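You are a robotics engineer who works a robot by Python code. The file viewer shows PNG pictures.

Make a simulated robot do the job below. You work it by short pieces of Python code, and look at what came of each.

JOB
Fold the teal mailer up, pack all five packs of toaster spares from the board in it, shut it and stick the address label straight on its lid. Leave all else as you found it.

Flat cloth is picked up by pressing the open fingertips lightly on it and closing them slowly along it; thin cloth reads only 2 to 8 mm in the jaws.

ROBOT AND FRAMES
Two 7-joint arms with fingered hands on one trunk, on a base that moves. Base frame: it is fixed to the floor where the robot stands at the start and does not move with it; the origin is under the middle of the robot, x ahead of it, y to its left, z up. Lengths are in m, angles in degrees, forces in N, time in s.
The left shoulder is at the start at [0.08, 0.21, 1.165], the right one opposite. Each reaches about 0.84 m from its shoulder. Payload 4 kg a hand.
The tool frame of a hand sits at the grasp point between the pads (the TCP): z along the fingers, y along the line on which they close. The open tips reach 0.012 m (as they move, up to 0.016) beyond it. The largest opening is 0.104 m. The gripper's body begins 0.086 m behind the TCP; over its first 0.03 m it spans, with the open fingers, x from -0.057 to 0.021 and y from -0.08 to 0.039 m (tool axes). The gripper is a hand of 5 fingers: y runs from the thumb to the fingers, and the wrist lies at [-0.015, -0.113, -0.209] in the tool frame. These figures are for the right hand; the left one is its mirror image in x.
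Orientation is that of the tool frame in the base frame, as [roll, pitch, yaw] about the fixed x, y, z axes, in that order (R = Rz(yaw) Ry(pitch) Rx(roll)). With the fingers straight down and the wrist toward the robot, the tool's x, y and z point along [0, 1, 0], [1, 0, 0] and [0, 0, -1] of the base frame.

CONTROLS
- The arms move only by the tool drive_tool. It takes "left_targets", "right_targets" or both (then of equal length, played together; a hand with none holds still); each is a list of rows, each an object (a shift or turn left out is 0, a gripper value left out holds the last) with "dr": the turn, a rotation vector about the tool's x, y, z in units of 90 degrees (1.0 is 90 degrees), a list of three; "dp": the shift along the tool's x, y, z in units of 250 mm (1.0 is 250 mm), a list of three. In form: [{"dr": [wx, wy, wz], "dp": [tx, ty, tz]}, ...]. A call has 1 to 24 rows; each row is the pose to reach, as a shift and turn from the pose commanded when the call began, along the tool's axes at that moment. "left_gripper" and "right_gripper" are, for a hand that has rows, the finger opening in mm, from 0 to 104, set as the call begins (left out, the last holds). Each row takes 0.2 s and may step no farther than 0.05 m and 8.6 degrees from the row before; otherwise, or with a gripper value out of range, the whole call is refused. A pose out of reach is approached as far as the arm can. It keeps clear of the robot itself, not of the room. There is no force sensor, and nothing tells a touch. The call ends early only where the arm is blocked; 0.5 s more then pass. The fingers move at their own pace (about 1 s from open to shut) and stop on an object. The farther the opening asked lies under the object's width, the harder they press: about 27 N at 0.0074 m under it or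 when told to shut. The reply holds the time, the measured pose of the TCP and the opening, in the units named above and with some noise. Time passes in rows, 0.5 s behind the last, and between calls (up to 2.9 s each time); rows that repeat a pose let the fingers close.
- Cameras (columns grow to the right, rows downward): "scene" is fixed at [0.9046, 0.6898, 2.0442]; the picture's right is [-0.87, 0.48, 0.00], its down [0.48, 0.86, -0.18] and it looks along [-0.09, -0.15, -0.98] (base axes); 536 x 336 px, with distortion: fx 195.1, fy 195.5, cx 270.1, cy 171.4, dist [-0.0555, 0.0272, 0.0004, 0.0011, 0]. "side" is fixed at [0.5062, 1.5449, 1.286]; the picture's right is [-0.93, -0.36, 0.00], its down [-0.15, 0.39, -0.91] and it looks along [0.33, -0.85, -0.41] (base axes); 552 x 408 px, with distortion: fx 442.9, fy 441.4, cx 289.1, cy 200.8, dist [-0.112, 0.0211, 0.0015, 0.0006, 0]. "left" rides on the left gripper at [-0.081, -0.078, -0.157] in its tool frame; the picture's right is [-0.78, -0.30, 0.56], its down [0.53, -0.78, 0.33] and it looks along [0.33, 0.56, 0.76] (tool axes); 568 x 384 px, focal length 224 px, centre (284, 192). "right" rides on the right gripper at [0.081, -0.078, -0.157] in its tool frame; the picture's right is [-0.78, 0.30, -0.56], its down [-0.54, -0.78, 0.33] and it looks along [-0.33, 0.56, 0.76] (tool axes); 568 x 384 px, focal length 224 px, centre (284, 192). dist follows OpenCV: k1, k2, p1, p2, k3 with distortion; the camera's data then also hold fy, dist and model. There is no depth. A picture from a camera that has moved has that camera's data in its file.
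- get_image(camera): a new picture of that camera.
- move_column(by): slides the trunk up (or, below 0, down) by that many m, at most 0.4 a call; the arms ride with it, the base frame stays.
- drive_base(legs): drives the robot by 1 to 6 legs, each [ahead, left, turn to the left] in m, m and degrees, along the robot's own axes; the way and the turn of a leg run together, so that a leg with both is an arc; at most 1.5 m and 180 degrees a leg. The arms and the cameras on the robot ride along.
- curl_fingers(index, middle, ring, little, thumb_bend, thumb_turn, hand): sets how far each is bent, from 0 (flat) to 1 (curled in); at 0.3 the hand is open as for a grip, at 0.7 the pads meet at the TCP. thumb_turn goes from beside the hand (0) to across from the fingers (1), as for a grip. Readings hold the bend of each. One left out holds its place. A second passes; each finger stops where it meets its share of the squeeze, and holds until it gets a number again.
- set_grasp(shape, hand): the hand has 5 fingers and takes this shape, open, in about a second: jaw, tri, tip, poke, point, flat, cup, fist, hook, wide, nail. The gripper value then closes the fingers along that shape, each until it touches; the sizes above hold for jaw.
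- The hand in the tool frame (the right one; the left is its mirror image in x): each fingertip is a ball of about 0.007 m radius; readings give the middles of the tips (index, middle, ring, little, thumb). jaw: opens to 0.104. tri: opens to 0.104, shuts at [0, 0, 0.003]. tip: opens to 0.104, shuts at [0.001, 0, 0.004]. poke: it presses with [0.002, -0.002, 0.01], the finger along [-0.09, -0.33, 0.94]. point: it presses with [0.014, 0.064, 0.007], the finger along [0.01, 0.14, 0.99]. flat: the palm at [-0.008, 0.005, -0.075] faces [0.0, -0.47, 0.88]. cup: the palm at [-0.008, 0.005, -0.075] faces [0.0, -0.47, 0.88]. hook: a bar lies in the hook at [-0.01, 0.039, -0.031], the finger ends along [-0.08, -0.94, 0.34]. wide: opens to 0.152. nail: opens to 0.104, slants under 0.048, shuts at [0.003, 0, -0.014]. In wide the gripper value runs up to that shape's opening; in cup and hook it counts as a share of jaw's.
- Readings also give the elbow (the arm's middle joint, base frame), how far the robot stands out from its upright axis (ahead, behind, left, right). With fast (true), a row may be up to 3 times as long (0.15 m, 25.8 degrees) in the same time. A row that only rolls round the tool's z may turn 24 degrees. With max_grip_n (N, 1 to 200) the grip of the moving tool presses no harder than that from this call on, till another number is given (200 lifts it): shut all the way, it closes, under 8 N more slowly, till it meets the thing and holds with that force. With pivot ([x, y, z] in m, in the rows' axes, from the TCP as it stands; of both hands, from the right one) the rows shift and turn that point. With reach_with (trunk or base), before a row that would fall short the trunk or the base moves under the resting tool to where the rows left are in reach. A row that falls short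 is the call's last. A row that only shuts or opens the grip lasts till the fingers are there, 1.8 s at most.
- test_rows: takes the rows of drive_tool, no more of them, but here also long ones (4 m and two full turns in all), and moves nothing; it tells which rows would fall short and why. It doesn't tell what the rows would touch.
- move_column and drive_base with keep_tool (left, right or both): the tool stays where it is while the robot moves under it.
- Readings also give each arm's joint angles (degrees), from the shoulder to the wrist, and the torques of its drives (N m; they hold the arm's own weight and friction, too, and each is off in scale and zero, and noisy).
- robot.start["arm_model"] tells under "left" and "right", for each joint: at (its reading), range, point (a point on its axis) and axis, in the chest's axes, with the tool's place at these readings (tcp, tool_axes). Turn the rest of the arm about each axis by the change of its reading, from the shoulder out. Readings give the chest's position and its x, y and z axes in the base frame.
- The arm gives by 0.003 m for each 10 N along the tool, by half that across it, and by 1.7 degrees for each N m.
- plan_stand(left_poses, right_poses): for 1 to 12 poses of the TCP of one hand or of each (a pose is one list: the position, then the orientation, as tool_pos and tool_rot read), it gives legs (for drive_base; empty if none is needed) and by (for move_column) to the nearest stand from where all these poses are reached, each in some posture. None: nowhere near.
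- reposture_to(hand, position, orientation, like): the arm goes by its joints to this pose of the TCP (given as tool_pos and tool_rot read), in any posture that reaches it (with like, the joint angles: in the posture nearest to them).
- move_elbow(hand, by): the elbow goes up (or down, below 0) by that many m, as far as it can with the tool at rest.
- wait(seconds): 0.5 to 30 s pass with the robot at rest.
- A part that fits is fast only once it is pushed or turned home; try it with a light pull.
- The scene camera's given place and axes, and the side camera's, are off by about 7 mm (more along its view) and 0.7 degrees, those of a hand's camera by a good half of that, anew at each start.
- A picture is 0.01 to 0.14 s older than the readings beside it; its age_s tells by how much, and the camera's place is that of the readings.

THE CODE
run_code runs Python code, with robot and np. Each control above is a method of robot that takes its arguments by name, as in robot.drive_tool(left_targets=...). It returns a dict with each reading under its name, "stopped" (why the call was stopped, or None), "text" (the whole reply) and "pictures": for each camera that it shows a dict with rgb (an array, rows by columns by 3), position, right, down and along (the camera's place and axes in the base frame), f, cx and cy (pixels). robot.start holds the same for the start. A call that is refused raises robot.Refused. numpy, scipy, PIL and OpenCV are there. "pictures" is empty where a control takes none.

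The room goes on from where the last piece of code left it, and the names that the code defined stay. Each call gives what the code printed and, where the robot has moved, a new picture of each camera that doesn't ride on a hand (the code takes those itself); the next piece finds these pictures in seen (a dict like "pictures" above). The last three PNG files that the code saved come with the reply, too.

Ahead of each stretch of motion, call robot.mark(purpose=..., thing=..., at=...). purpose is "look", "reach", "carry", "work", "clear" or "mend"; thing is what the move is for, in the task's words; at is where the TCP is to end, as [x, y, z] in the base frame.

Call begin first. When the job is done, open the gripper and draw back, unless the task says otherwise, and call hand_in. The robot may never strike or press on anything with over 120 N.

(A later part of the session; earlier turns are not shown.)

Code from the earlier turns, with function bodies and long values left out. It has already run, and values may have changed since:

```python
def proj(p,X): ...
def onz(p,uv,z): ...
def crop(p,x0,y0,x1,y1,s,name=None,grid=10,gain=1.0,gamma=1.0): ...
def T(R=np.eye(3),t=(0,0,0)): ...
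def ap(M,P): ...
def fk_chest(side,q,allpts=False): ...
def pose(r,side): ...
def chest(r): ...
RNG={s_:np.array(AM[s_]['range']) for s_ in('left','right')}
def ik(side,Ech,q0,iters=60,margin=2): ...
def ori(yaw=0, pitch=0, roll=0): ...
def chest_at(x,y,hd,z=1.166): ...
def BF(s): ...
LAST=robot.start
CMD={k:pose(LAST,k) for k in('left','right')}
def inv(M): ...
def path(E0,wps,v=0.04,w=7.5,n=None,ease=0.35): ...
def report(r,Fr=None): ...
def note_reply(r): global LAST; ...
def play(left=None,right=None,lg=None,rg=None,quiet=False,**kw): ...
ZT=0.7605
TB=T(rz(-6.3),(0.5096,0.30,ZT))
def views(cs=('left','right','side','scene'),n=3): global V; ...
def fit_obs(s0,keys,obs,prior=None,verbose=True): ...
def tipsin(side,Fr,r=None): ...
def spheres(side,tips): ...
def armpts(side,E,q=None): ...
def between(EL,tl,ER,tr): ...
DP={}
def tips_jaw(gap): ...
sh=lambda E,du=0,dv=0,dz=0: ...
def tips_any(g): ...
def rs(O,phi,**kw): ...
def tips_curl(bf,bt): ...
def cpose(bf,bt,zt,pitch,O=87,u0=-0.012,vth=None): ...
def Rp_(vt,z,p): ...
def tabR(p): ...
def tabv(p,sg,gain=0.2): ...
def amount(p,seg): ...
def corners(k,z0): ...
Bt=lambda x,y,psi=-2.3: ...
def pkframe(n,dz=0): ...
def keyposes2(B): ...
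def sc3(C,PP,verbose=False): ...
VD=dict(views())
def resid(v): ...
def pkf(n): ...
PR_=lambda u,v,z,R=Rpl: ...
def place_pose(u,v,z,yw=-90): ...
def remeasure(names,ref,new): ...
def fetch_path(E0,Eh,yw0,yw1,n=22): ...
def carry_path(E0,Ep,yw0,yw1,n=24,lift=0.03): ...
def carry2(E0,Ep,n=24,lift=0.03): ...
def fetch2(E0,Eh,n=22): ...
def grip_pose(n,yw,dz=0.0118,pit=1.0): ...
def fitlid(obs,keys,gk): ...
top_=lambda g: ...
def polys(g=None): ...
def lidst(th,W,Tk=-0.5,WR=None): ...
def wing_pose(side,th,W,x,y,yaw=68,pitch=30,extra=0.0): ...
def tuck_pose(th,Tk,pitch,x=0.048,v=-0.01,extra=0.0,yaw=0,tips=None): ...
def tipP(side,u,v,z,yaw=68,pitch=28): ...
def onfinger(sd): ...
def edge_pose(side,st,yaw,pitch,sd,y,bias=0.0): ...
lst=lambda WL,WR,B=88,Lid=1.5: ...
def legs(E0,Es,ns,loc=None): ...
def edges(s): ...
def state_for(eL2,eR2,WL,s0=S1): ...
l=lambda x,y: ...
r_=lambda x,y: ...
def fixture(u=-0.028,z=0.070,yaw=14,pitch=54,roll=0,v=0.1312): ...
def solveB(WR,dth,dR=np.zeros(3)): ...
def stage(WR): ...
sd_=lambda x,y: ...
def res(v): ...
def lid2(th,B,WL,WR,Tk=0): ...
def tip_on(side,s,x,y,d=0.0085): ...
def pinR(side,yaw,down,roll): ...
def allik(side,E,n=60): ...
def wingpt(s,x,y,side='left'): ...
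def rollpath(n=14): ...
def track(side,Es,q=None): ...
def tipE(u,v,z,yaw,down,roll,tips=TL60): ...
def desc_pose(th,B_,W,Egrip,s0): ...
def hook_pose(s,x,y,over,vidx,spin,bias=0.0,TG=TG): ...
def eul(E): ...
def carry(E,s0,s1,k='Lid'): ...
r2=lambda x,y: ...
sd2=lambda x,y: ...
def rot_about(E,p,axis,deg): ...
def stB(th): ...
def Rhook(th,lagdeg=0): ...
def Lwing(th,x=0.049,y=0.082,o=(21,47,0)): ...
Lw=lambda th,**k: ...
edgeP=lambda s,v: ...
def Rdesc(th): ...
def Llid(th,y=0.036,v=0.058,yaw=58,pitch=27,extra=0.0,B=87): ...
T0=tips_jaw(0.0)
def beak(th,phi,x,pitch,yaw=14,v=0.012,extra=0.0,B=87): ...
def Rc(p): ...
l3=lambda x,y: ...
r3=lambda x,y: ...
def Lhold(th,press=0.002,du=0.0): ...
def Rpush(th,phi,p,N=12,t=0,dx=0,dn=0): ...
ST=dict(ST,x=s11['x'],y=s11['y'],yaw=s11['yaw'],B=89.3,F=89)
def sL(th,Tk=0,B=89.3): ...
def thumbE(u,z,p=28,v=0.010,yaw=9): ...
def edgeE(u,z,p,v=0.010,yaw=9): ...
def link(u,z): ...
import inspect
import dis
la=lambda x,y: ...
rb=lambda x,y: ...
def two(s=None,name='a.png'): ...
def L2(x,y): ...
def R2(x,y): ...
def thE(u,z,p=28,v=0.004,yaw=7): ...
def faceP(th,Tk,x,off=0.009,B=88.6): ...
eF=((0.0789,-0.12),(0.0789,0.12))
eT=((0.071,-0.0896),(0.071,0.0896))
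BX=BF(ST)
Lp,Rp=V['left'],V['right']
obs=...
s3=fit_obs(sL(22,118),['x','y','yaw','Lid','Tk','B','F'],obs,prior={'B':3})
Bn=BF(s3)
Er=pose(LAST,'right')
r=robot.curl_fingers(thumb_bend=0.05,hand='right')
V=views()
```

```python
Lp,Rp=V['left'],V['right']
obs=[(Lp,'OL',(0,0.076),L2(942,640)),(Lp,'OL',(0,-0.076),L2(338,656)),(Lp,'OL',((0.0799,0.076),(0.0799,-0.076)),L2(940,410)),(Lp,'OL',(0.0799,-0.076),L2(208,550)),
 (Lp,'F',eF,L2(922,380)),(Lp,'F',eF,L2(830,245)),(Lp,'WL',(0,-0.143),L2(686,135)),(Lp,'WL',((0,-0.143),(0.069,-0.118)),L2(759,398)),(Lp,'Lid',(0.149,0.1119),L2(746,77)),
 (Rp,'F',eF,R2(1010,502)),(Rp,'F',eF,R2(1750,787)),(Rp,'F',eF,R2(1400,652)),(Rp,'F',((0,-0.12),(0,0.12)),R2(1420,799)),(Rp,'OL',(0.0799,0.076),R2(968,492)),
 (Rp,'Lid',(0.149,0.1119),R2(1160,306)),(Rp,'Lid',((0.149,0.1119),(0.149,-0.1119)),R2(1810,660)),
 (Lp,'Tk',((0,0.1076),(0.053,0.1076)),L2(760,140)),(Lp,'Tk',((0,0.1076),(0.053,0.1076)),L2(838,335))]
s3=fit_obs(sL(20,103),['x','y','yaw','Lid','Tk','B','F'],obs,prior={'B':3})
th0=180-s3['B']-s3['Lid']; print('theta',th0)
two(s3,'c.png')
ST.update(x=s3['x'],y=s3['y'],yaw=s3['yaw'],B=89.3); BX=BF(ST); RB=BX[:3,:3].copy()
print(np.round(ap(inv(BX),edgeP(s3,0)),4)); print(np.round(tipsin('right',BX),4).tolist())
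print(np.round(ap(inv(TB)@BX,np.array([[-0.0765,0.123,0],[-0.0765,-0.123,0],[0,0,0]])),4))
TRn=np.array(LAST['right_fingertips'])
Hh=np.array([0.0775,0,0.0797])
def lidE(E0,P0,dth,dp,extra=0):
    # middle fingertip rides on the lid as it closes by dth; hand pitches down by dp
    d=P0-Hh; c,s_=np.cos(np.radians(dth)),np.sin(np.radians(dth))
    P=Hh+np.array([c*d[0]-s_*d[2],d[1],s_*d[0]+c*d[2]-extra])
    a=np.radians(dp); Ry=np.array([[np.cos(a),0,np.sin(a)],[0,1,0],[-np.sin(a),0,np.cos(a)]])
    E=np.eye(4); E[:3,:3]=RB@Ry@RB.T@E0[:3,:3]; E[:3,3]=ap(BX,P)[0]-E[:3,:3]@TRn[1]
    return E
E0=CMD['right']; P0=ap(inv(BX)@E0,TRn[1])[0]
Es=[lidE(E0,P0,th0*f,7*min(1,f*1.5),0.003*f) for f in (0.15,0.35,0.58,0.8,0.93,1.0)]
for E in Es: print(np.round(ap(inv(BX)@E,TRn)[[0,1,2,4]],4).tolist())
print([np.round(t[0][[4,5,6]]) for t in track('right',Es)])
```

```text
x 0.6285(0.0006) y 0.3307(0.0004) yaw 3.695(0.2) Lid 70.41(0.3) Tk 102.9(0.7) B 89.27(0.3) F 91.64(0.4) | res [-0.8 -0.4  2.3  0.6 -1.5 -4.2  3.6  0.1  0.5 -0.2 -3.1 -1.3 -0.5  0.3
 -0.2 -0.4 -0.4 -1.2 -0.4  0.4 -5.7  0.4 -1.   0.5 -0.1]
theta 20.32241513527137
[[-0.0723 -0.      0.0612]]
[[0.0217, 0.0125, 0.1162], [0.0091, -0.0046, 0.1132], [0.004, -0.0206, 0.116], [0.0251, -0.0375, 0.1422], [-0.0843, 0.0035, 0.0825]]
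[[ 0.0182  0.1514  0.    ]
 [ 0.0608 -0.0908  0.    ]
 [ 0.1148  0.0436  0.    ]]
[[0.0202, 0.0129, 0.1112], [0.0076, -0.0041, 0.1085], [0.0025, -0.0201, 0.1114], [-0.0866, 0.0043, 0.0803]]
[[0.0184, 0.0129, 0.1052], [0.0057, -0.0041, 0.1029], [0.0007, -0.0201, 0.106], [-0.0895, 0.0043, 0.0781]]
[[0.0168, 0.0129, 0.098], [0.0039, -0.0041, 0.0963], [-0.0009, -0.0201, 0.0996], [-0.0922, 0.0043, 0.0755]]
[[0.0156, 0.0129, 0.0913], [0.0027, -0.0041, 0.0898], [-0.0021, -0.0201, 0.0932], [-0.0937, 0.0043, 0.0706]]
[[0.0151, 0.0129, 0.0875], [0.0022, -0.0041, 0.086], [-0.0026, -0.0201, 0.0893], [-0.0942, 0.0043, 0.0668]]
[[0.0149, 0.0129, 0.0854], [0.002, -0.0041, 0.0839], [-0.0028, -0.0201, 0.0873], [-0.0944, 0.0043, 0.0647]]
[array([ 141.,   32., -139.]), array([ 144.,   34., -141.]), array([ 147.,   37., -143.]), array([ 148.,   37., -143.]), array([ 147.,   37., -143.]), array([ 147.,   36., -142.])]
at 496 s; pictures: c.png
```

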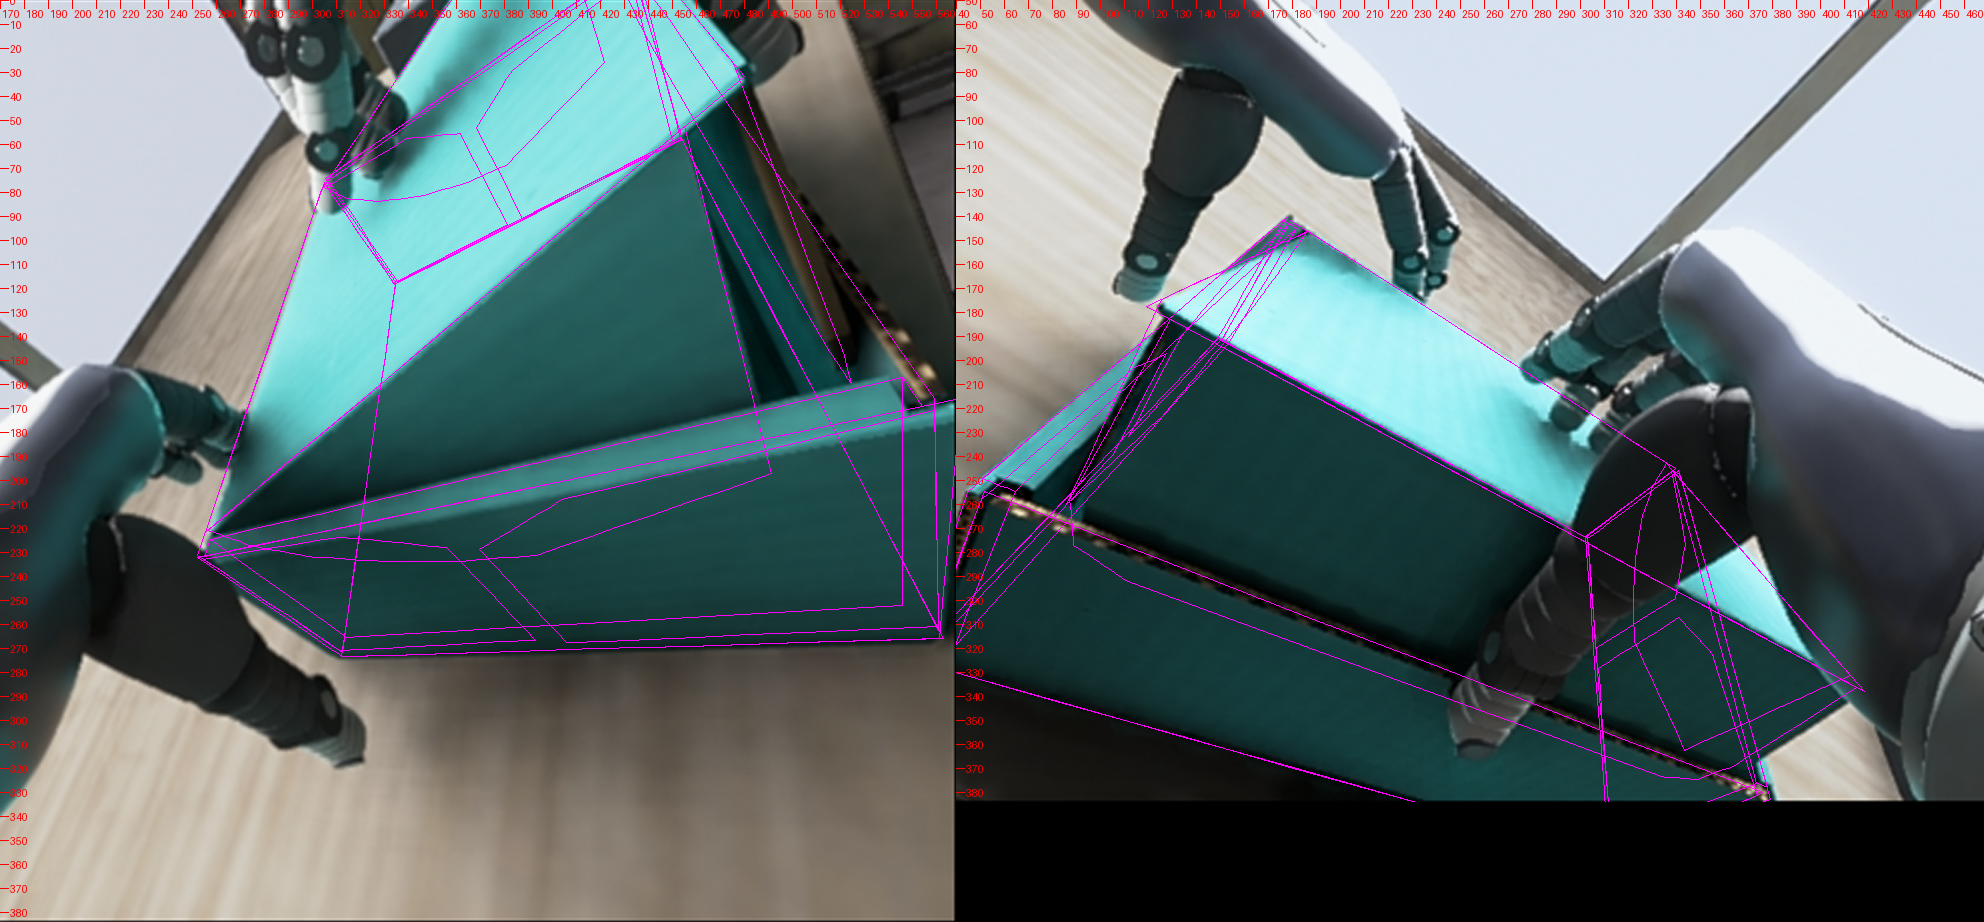

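```python
robot.mark(purpose='work',thing='mailer lid',at=[float(x) for x in Es[-1][:3,3]])
r=play(right=Es)
V=views()
print(np.round(tipsin('right',BX),4).tolist(), LAST['right_fingertips'],LAST['right_bend'])
two(None,'a.png'); two(sL(0,89),'b.png')
```

```text
reply: ["right joints allow a turn about the tool's z of: [310.0, 0.0]"]
left pos [0.0758 0.1046 0.0466] lag mm [-0.8 -0.2 -1. ] deg 0.1 gap 0.1039 q [-3, 18, 18, 62, 53, -65, -87] tq [-0.71, 9.1, 0.78, 5.67, 1.06, 0.01, -0.14]
right pos [-0.0159  0.0069  0.0847] lag mm [ 0.3 -0.3  2. ] deg 0.4 gap 0.0958 q [8, -5, -41, 91, 146, 36, -143] tq [-0.1, 3.57, 0.19, 6.57, -0.38, -1.01, 0.23]
t 497.9 stopped None
[[0.0152, 0.0126, 0.0876], [0.0098, -0.0055, 0.087], [-0.0024, -0.0204, 0.0893], [0.0169, -0.0363, 0.1091], [-0.0928, 0.0032, 0.066]] [[0.0056, 0.0302, 0.0081], [-0.0125, 0.0249, 0.0067], [-0.0274, 0.0142, 0.0003], [-0.0433, 0.0391, -0.0116], [-0.0035, -0.0786, -0.0091]] [0.47, 0.54, 0.65, 0.48, 0.0, 0.98]
at 498 s; pictures: scene, side, a.png, b.png
```

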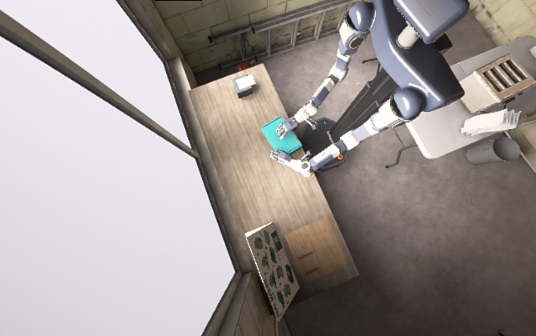

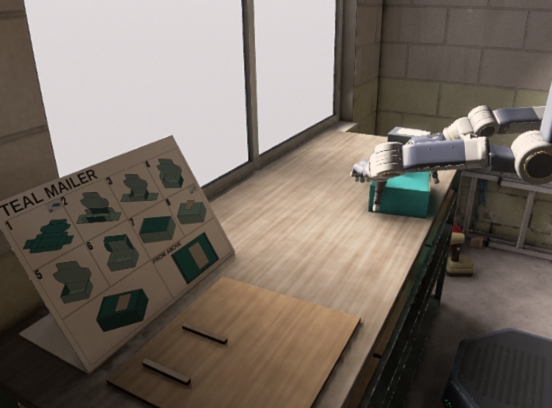

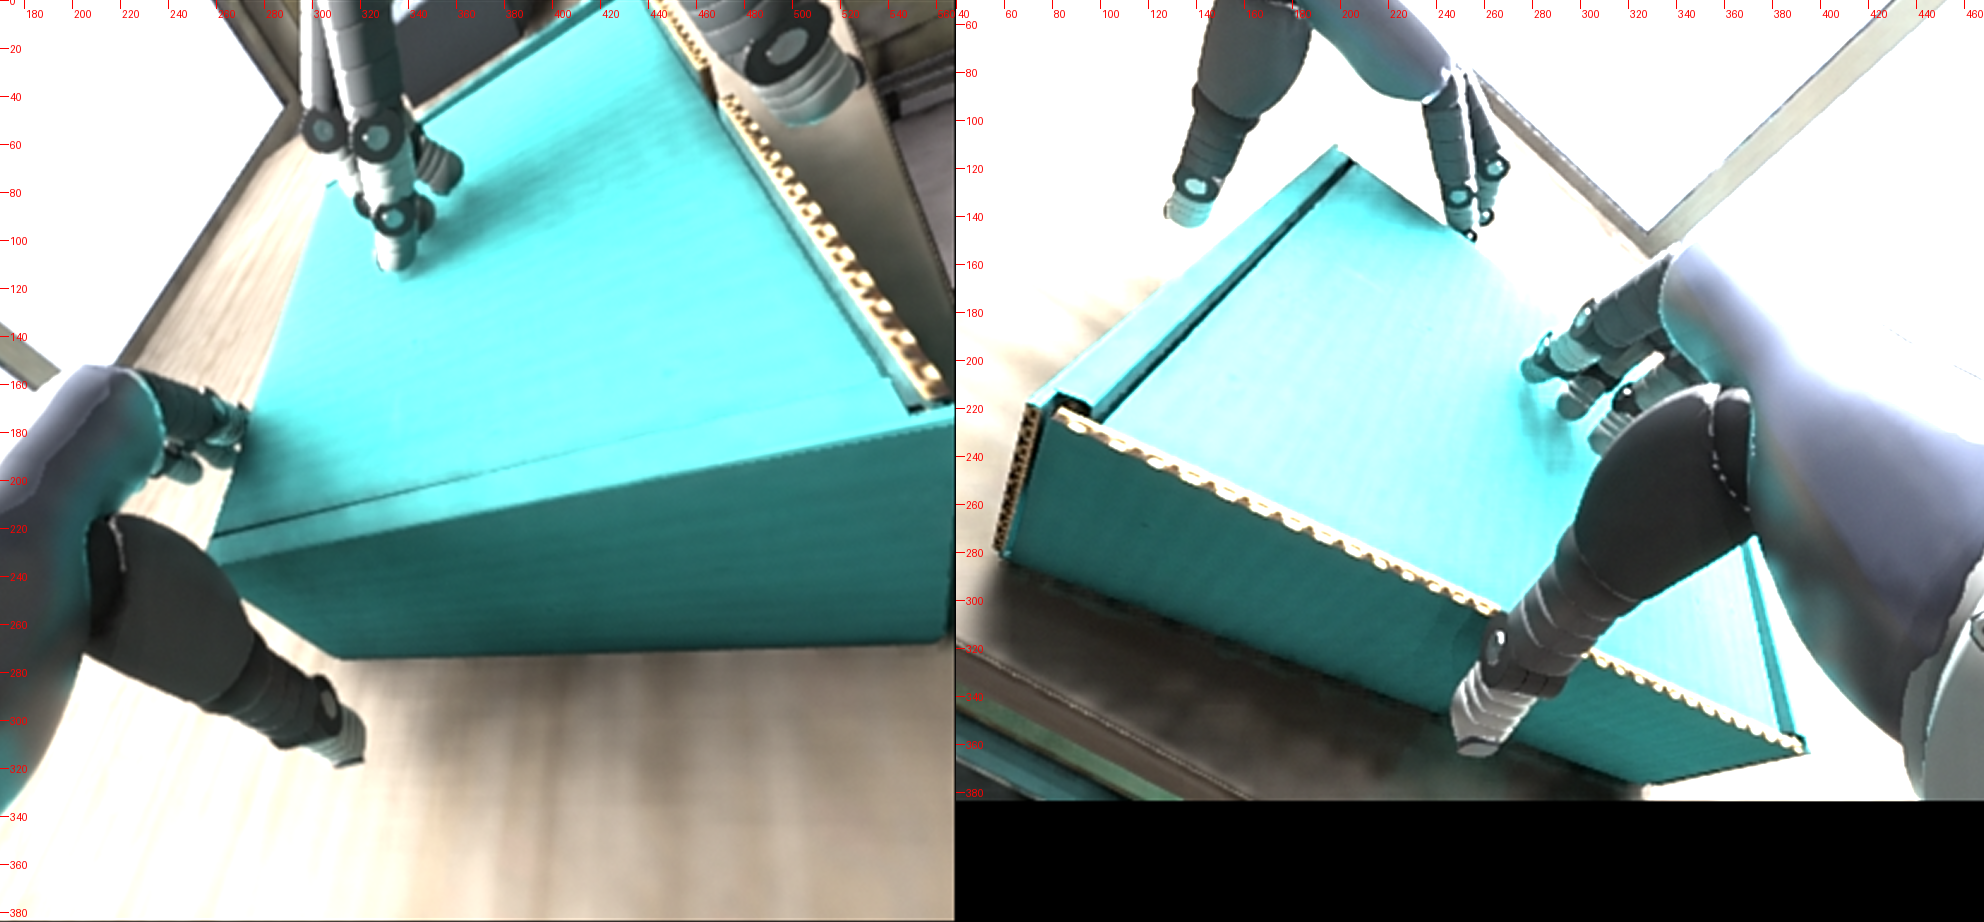

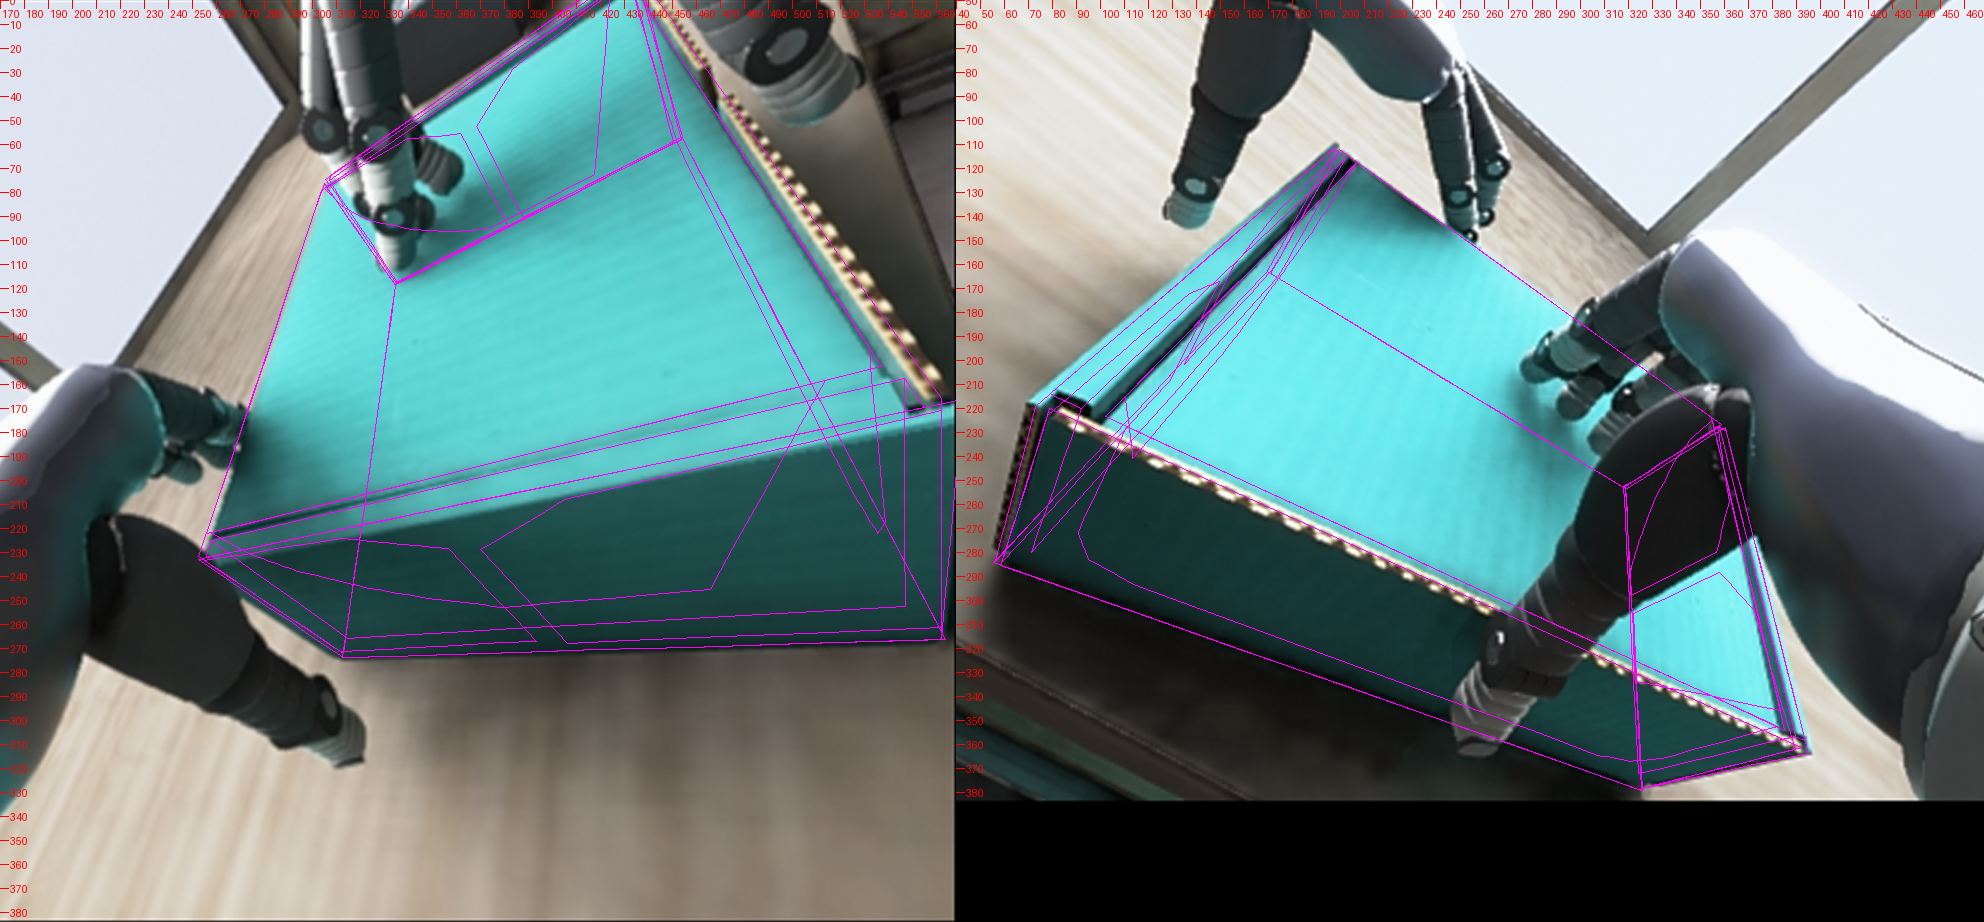

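```python
print({k:np.round(ap(inv(TB),np.array(v)),4).tolist() for k,v in DP.items()})
p=VD['right']
pts=np.array([proj(p,np.array(v)) for v in DP.values()]).reshape(-1,2); print(np.round(pts))
x0,y0=pts.min(0)-40; x1,y1=pts.max(0)+40
crop(p,int(max(0,x0)),int(max(0,y0)),int(min(568,x1)),int(min(384,y1)),7,'a.png',grid=20)
crop(V['side'],370,110,470,170,12,'b.png',grid=10)
crop(V['scene'],215,60,320,185,8,'c.png',grid=10)
print(robot.start['arm_model']['right'].keys() if isinstance(robot.start['arm_model']['right'],dict) else type(robot.start['arm_model']['right']))
print(LAST['robot x, y, heading'],LAST['chest position'],LAST['trunk travel left (down, up)'],LAST['stands out'])
```

```text
{'bFL': [[0.167, -0.3597, -0.0002]], 'bBL': [[0.2748, -0.3612, -0.0012]], 'tBL': [[0.2753, -0.3603, 0.07]], 'tBR': [[0.274, -0.4742, 0.0714]], 'lFL': [[0.133, -0.3794, 0.0722]], 'lFR': [[0.1319, -0.4567, 0.073]], 'lBL': [[0.2494, -0.3822, 0.0719]], 'lBR': [[0.2488, -0.4566, 0.0726]]}
[[192. 328.]
 [241. 307.]
 [263. 284.]
 [300. 346.]
 [203. 323.]
 [231. 389.]
 [261. 299.]
 [286. 342.]]
dict_keys(['at', 'range', 'point', 'axis', 'slides', 'tcp', 'tool_axes'])
[0.1527, 0.405, -8.7] [0.1527, 0.4072, 1.2936] [-0.669, 0.171] [0.608, 0.27, 0.327, 0.283]
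at 498 s; pictures: a.png, b.png, c.png
```

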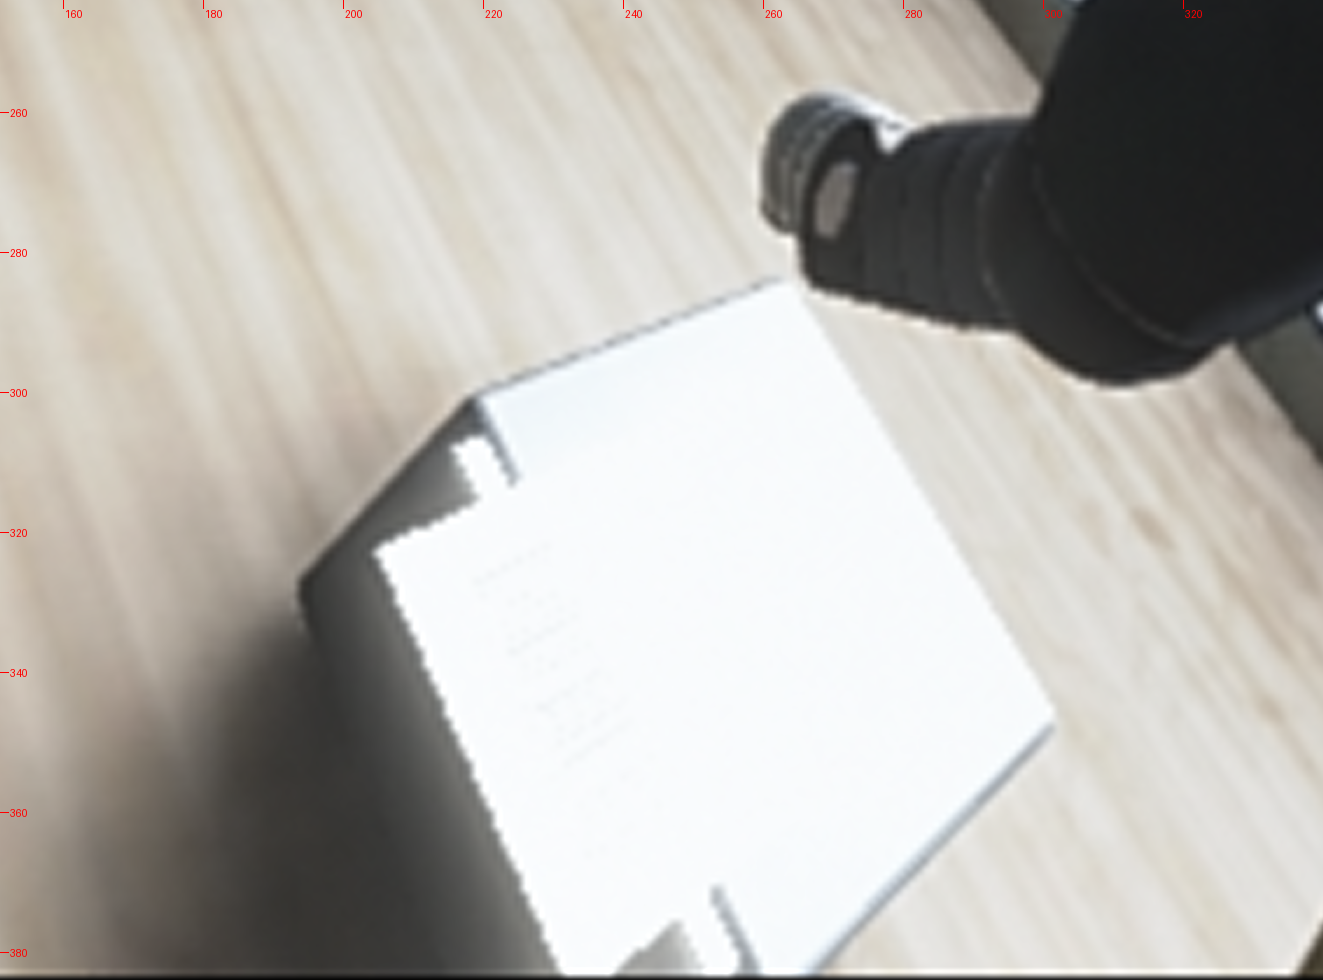

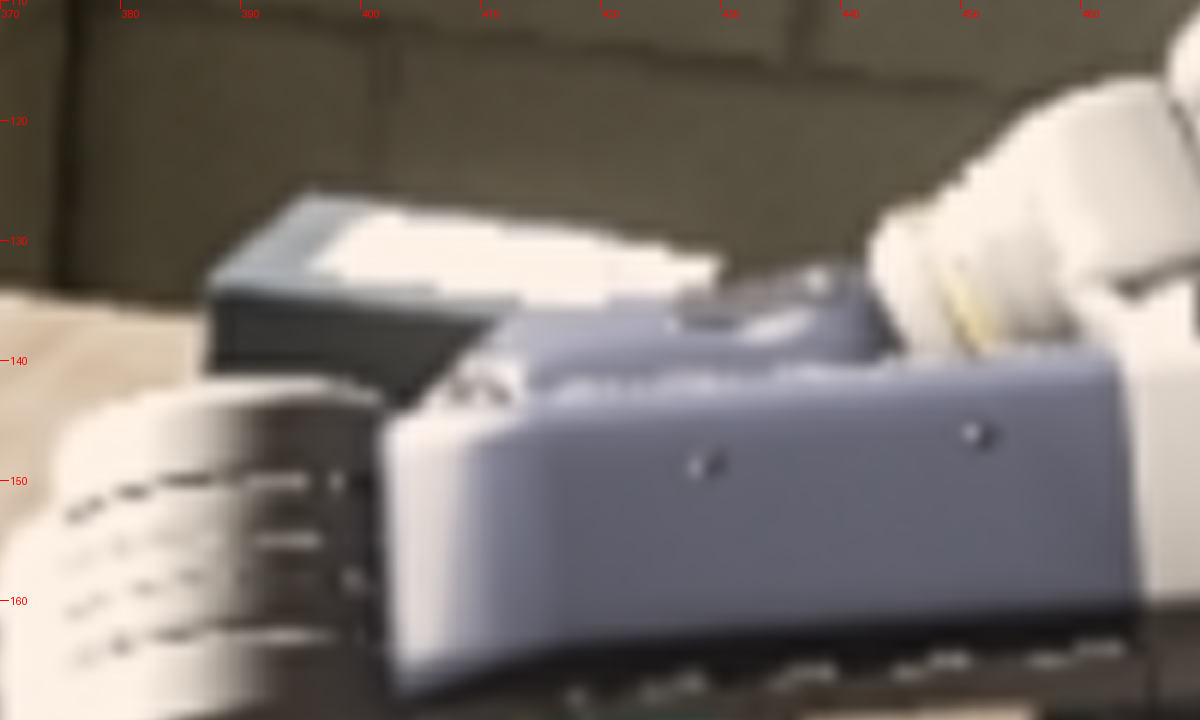

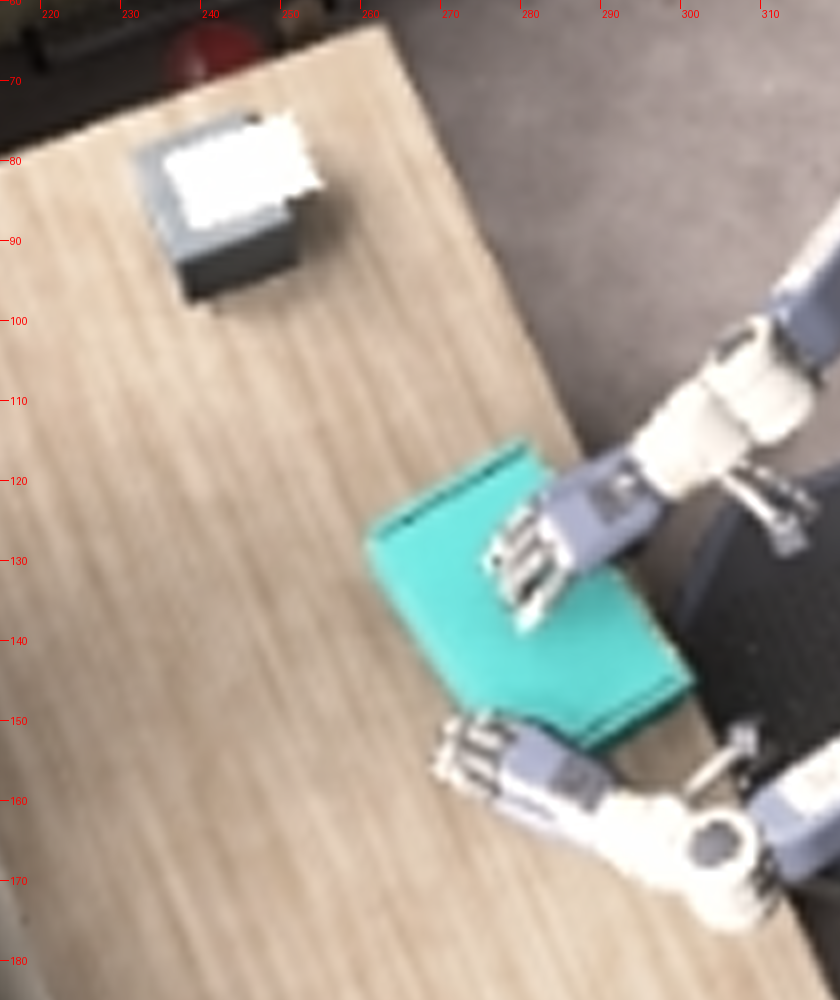

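```python
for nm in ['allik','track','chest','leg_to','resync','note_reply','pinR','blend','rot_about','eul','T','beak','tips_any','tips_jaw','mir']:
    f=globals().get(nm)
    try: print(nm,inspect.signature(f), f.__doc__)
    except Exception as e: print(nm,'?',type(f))
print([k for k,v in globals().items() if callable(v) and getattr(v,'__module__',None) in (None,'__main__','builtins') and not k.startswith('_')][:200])
print(robot.start['arm_model']['right']['range'],robot.start['arm_model']['left']['range'])
print(np.round(robot.start['arm_model']['right']['point'],3).tolist(),np.round(robot.start['arm_model']['right']['axis'],2).tolist())
print(np.round(ori(0,0),2),np.round(ori(0,65),2),np.round(ori(20,65),2))
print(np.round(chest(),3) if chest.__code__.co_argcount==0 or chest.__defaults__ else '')
dis.dis(track)
```

```text
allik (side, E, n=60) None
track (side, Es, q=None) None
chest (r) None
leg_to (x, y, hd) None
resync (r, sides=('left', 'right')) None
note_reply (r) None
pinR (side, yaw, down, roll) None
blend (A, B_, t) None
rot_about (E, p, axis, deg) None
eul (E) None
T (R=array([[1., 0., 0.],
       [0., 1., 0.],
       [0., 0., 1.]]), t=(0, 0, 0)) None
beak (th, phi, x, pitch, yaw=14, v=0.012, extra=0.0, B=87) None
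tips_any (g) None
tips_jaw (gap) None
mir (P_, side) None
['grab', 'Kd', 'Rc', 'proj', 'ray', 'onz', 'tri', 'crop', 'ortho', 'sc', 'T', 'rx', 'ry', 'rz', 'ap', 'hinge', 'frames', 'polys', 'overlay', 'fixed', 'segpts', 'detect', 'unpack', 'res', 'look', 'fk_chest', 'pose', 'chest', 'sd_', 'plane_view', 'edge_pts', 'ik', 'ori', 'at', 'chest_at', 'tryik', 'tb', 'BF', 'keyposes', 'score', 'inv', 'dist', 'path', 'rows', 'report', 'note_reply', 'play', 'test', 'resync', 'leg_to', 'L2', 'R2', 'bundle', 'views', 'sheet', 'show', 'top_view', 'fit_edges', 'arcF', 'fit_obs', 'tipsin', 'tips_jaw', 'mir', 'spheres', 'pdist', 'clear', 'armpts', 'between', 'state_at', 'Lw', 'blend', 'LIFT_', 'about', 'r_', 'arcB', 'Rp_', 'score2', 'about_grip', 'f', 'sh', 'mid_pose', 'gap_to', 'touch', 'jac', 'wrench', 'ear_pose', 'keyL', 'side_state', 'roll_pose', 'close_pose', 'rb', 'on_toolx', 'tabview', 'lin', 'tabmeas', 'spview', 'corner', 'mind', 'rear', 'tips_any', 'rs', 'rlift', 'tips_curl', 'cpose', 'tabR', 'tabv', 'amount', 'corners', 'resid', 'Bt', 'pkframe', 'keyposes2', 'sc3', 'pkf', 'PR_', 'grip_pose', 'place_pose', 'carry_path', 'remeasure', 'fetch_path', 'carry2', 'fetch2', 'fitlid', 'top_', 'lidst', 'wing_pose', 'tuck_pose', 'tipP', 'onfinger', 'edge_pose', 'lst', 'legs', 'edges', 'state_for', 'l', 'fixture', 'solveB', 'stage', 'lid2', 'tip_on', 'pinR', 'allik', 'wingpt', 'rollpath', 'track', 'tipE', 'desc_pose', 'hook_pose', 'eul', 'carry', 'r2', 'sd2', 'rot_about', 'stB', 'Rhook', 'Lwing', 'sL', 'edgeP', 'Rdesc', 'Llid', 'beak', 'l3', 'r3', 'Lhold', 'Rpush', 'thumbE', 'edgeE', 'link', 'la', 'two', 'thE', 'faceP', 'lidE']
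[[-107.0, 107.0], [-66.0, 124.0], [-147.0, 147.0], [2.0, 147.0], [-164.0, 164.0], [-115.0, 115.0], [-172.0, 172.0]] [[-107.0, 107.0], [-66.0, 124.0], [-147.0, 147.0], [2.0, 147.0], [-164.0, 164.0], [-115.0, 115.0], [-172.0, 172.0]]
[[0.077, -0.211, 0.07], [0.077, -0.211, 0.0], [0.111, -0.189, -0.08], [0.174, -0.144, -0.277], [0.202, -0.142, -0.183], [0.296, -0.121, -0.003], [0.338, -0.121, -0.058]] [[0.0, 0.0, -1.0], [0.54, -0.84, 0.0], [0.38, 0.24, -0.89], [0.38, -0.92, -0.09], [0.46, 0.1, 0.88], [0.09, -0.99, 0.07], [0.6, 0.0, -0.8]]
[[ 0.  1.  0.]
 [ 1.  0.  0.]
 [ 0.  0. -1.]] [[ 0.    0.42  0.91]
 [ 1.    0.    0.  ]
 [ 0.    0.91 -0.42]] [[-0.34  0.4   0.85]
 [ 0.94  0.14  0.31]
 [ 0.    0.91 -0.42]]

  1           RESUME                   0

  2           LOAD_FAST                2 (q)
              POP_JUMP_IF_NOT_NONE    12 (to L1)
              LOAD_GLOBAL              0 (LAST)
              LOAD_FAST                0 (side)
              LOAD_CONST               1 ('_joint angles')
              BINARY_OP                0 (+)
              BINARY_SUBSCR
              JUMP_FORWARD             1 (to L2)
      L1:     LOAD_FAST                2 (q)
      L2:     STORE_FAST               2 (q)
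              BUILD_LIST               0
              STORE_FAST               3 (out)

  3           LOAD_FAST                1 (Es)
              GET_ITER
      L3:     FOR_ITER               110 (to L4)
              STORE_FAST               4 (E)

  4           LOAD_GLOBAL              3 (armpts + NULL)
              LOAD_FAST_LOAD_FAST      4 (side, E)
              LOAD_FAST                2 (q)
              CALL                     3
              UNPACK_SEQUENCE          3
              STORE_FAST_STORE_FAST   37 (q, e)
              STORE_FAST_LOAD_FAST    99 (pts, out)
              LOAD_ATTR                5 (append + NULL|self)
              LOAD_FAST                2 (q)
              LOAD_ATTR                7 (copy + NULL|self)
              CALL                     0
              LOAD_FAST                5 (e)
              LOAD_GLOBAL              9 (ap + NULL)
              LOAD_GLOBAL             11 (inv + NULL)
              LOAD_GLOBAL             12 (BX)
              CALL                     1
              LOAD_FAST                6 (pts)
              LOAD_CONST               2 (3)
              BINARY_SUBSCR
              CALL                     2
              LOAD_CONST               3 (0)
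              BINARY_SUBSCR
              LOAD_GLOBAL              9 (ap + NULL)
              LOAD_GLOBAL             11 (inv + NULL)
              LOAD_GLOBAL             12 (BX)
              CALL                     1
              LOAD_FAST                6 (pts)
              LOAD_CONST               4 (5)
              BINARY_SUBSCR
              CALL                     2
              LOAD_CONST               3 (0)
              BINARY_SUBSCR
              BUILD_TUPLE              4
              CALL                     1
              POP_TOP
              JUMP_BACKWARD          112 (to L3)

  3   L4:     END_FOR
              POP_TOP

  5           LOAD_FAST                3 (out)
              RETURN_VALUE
at 498 s; pictures: none, as the robot has not moved
```

```python
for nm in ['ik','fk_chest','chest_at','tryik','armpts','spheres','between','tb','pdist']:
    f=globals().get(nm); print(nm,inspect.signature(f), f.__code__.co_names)
def brief(f):
    out=[]
    for i in dis.get_instructions(f):
        if i.opname.startswith(('LOAD','STORE','BINARY','RETURN','CALL','BUILD_T','COMPARE')): out.append(i.argrepr or i.opname[:6])
    print(f.__name__,' '.join(out))
brief(chest_at); brief(armpts); brief(fk_chest); brief(between); brief(spheres); brief(ik)
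```

```text
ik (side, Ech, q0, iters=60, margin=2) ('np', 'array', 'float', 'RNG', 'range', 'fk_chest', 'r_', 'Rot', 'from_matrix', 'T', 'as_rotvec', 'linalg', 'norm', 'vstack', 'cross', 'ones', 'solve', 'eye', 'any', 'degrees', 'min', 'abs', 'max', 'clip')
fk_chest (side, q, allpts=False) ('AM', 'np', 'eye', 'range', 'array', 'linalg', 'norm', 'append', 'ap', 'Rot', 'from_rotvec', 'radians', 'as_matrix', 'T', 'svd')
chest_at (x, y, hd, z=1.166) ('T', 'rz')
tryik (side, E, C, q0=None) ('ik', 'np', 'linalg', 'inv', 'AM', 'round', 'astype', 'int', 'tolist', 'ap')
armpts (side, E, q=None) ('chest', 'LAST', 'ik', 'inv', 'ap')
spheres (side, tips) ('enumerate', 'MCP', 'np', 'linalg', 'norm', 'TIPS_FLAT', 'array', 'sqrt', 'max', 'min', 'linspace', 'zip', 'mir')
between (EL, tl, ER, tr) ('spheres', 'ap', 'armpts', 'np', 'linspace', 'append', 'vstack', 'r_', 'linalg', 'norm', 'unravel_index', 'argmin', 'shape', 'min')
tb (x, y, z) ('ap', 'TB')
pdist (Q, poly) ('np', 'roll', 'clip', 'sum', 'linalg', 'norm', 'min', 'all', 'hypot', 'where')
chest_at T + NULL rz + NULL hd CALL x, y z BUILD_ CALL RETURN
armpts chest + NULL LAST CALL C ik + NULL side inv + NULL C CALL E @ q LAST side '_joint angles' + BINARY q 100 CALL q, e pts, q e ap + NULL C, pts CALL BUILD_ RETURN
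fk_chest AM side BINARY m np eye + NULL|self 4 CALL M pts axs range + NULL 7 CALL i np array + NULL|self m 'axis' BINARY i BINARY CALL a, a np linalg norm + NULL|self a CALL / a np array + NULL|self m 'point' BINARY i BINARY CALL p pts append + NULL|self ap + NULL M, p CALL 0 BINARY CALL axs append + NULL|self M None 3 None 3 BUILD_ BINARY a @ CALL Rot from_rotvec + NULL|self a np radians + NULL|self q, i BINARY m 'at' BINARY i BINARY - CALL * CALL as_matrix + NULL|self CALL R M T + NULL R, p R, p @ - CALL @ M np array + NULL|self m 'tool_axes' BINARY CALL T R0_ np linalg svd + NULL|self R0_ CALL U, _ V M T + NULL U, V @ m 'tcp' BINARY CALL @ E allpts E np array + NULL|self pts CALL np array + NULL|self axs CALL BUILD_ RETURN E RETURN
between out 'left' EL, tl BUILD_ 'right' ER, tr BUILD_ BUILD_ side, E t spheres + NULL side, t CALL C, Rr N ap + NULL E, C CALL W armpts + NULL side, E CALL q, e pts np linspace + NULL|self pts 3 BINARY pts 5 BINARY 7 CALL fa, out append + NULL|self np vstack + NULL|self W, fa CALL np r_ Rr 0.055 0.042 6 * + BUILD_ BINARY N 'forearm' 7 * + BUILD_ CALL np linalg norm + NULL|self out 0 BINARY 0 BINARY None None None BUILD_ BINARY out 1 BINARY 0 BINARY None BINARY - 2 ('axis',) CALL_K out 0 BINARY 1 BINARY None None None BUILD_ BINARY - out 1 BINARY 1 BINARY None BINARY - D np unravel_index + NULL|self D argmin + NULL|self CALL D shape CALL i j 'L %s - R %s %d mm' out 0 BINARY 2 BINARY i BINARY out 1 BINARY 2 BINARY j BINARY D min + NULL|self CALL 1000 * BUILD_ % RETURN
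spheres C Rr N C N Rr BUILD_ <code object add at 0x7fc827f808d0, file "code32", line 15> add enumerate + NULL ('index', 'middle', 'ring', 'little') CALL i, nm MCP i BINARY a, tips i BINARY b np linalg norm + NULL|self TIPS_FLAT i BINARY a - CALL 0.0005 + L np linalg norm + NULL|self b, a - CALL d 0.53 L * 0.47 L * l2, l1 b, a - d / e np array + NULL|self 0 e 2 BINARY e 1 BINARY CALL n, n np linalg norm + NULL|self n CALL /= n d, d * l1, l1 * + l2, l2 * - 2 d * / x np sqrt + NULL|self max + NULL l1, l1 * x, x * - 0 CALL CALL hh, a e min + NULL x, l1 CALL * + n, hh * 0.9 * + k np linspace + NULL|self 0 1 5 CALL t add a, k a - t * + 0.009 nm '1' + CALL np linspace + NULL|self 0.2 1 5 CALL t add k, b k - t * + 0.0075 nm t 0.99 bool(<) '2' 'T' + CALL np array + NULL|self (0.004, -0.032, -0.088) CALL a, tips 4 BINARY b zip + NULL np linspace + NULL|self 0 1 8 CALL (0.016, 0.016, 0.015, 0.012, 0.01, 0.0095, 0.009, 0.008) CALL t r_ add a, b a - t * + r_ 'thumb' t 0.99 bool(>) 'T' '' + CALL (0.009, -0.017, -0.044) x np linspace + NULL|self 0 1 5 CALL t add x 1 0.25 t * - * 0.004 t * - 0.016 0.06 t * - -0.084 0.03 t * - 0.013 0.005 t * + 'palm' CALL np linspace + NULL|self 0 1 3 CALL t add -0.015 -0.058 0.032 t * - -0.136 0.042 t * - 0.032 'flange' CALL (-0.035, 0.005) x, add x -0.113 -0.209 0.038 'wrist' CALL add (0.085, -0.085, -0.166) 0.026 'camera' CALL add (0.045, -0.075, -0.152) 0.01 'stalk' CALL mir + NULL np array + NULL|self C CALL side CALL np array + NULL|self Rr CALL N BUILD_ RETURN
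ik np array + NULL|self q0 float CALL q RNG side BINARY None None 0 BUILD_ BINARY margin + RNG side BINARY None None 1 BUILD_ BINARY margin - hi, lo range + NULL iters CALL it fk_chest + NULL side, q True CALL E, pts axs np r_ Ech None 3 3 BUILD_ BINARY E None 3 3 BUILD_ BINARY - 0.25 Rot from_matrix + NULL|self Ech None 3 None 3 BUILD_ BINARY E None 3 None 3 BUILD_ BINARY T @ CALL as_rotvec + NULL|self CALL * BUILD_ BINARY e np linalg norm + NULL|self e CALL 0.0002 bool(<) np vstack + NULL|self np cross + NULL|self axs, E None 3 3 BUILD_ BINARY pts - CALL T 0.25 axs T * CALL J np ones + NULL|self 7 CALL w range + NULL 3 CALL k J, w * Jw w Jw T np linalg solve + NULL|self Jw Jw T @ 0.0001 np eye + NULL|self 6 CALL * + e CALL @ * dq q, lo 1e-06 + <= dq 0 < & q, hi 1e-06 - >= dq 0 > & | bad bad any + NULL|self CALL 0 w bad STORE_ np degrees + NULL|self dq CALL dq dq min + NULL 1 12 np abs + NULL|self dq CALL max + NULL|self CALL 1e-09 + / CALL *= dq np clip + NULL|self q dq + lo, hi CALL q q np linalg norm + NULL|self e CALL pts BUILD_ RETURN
at 498 s; pictures: none, as the robot has not moved
```

```python
RT=TB[:3,:3]
def Cst(x,y,hd,z):
    p=ap(TB,np.array([x,y,0]))[0]
    return chest_at(p[0],p[1],hd-6.3,z)
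def tpose(x,y,z,yaw,pitch,roll=0):
    return TB@T(ori(yaw,pitch,roll),(x,y,z))
def run_ik(side,C,Es,q):
    out=[]
    for E in Es:
        q,e,pts=ik(side,inv(C)@E,q,100)
        out.append((q.copy(),e,ap(inv(TB)@C,pts)))
    return out
def marg(side,q):
    R_=np.array(RNG[side]); return np.minimum(q-R_[:,0],R_[:,1]-q).min()
print(np.round(ap(inv(TB),np.array(LAST['chest position'])),3))
ER0=CMD['right']; q0=np.array(LAST['right_joint angles'],float); C0=chest(LAST)
for (bx,by,hd,cz) in [(-0.366,0.065,-2.4,1.29),(-0.366,0.065,-2.4,1.20),(-0.366,0.065,-2.4,1.12),(-0.42,-0.05,0,1.2),(-0.42,-0.05,0,1.12),(-0.42,-0.12,0,1.15),(-0.42,-0.15,10,1.15)]:
    C=Cst(bx,by,hd,cz)
    # hand rides with the trunk (raised 0.1), then to the grasp, then to the box
    Ea=C@inv(C0)@sh(ER0,0,0,0.0); Ea[2,3]=ZT+0.16
    Eg0=tpose(0.09,-0.418,0.08,0,65); Eg=tpose(0.1435,-0.418,0.072,0,65); Eu=tpose(0.13,-0.40,0.16,0,68); Ep0=tpose(0.10,0.024,0.16,0,70); Ep=tpose(0.10,0.024,0.105,0,77)
    Es=path(Ea,[Eg0],n=12)+[Eg]+path(Eg,[Eu,Ep0],n=12)+[Ep]
    o=run_ik('right',C,[Ea]+Es,q0)
    print((bx,by,hd,cz),'maxerr %.4f'%max(t[1] for t in o),'minmarg %.0f'%min(marg('right',t[0]) for t in o))
    for i in (0,6,13,19,26): print('    ',np.round(o[i][0]).astype(int).tolist(),'elbow',np.round(o[i][2][3],2))
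```

```text
[[-0.367  0.067  0.533]]
(-0.366, 0.065, -2.4, 1.29) maxerr 0.0216 minmarg 2
     [7, 0, -42, 103, 154, 51, -150] elbow [-0.31 -0.16  0.23]
     [-39, -26, 35, 94, 162, -8, -149] elbow [-0.42 -0.23  0.27]
     [-105, -26, 122, 31, 162, -63, -146] elbow [-0.29 -0.27  0.26]
     [-74, -9, 108, 64, 139, -56, -133] elbow [-0.33 -0.18  0.23]
     [-91, 44, 144, 78, 107, -70, -153] elbow [-0.3   0.07  0.32]
(-0.366, 0.065, -2.4, 1.2) maxerr 0.0023 minmarg 2
     [4, 11, -44, 114, 161, 72, -151] elbow [-0.25 -0.17  0.14]
     [-58, -37, 45, 112, 145, 10, -119] elbow [-0.42 -0.3   0.21]
     [-89, -26, 108, 53, 159, -51, -136] elbow [-0.32 -0.27  0.17]
     [-55, -17, 82, 84, 144, -39, -124] elbow [-0.37 -0.21  0.15]
     [43, -31, -38, 98, 151, -33, -170] elbow [-0.42 -0.04  0.19]
(-0.366, 0.065, -2.4, 1.12) maxerr 0.0174 minmarg 2
     [-27, 22, -10, 119, 162, 87, -162] elbow [-0.21 -0.11  0.07]
     [-80, -58, 56, 124, 148, 30, -99] elbow [-0.37 -0.4   0.21]
     [-80, -26, 107, 72, 145, -41, -119] elbow [-0.34 -0.27  0.09]
     [-58, -22, 86, 98, 134, -29, -107] elbow [-0.38 -0.23  0.08]
     [38, -30, -41, 113, 151, -17, -170] elbow [-0.43 -0.05  0.11]
(-0.42, -0.05, 0, 1.2) maxerr 0.0517 minmarg 2
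     [4, 11, -44, 114, 161, 72, -151] elbow [-0.3  -0.28  0.14]
     [6, -19, -10, 111, 162, 12, -170] elbow [-0.46 -0.25  0.16]
     [-89, -15, 104, 64, 162, -39, -148] elbow [-0.36 -0.33  0.15]
     [-42, -11, 55, 89, 157, -26, -147] elbow [-0.4  -0.29  0.15]
     [82, -52, -56, 83, 119, -48, -170] elbow [-0.39 -0.02  0.27]
(-0.42, -0.05, 0, 1.12) maxerr 0.0285 minmarg 2
     [-27, 22, -10, 119, 162, 87, -162] elbow [-0.26 -0.22  0.07]
     [-84, -40, 59, 124, 155, 37, -121] elbow [-0.38 -0.46  0.14]
     [-82, -11, 105, 82, 136, -30, -123] elbow [-0.37 -0.31  0.06]
     [-48, -10, 64, 103, 126, -15, -114] elbow [-0.4  -0.29  0.07]
     [74, -52, -67, 98, 122, -30, -170] elbow [-0.42 -0.03  0.18]
(-0.42, -0.12, 0, 1.15) maxerr 0.0637 minmarg 2
     [-20, 17, -18, 117, 162, 81, -158] elbow [-0.28 -0.31  0.1 ]
     [-57, -21, 38, 119, 156, 29, -144] elbow [-0.42 -0.42  0.11]
     [-10, -2, 31, 82, 137, -30, -136] elbow [-0.37 -0.33  0.09]
     [-4, -9, 11, 102, 156, -14, -154] elbow [-0.41 -0.33  0.1 ]
     [83, -64, -59, 86, 108, -47, -170] elbow [-0.39 -0.06  0.27]
(-0.42, -0.15, 10, 1.15) maxerr 0.0703 minmarg 2
     [-20, 17, -18, 117, 162, 81, -158] elbow [-0.24 -0.32  0.1 ]
     [-12, -22, 4, 123, 162, 23, -163] elbow [-0.43 -0.39  0.12]
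     [-11, -12, 35, 88, 155, -28, -148] elbow [-0.38 -0.36  0.1 ]
     [14, -16, 2, 107, 162, -16, -161] elbow [-0.41 -0.34  0.11]
     [86, -64, -56, 90, 111, -47, -170] elbow [-0.39 -0.08  0.27]
at 498 s; pictures: none, as the robot has not moved
```

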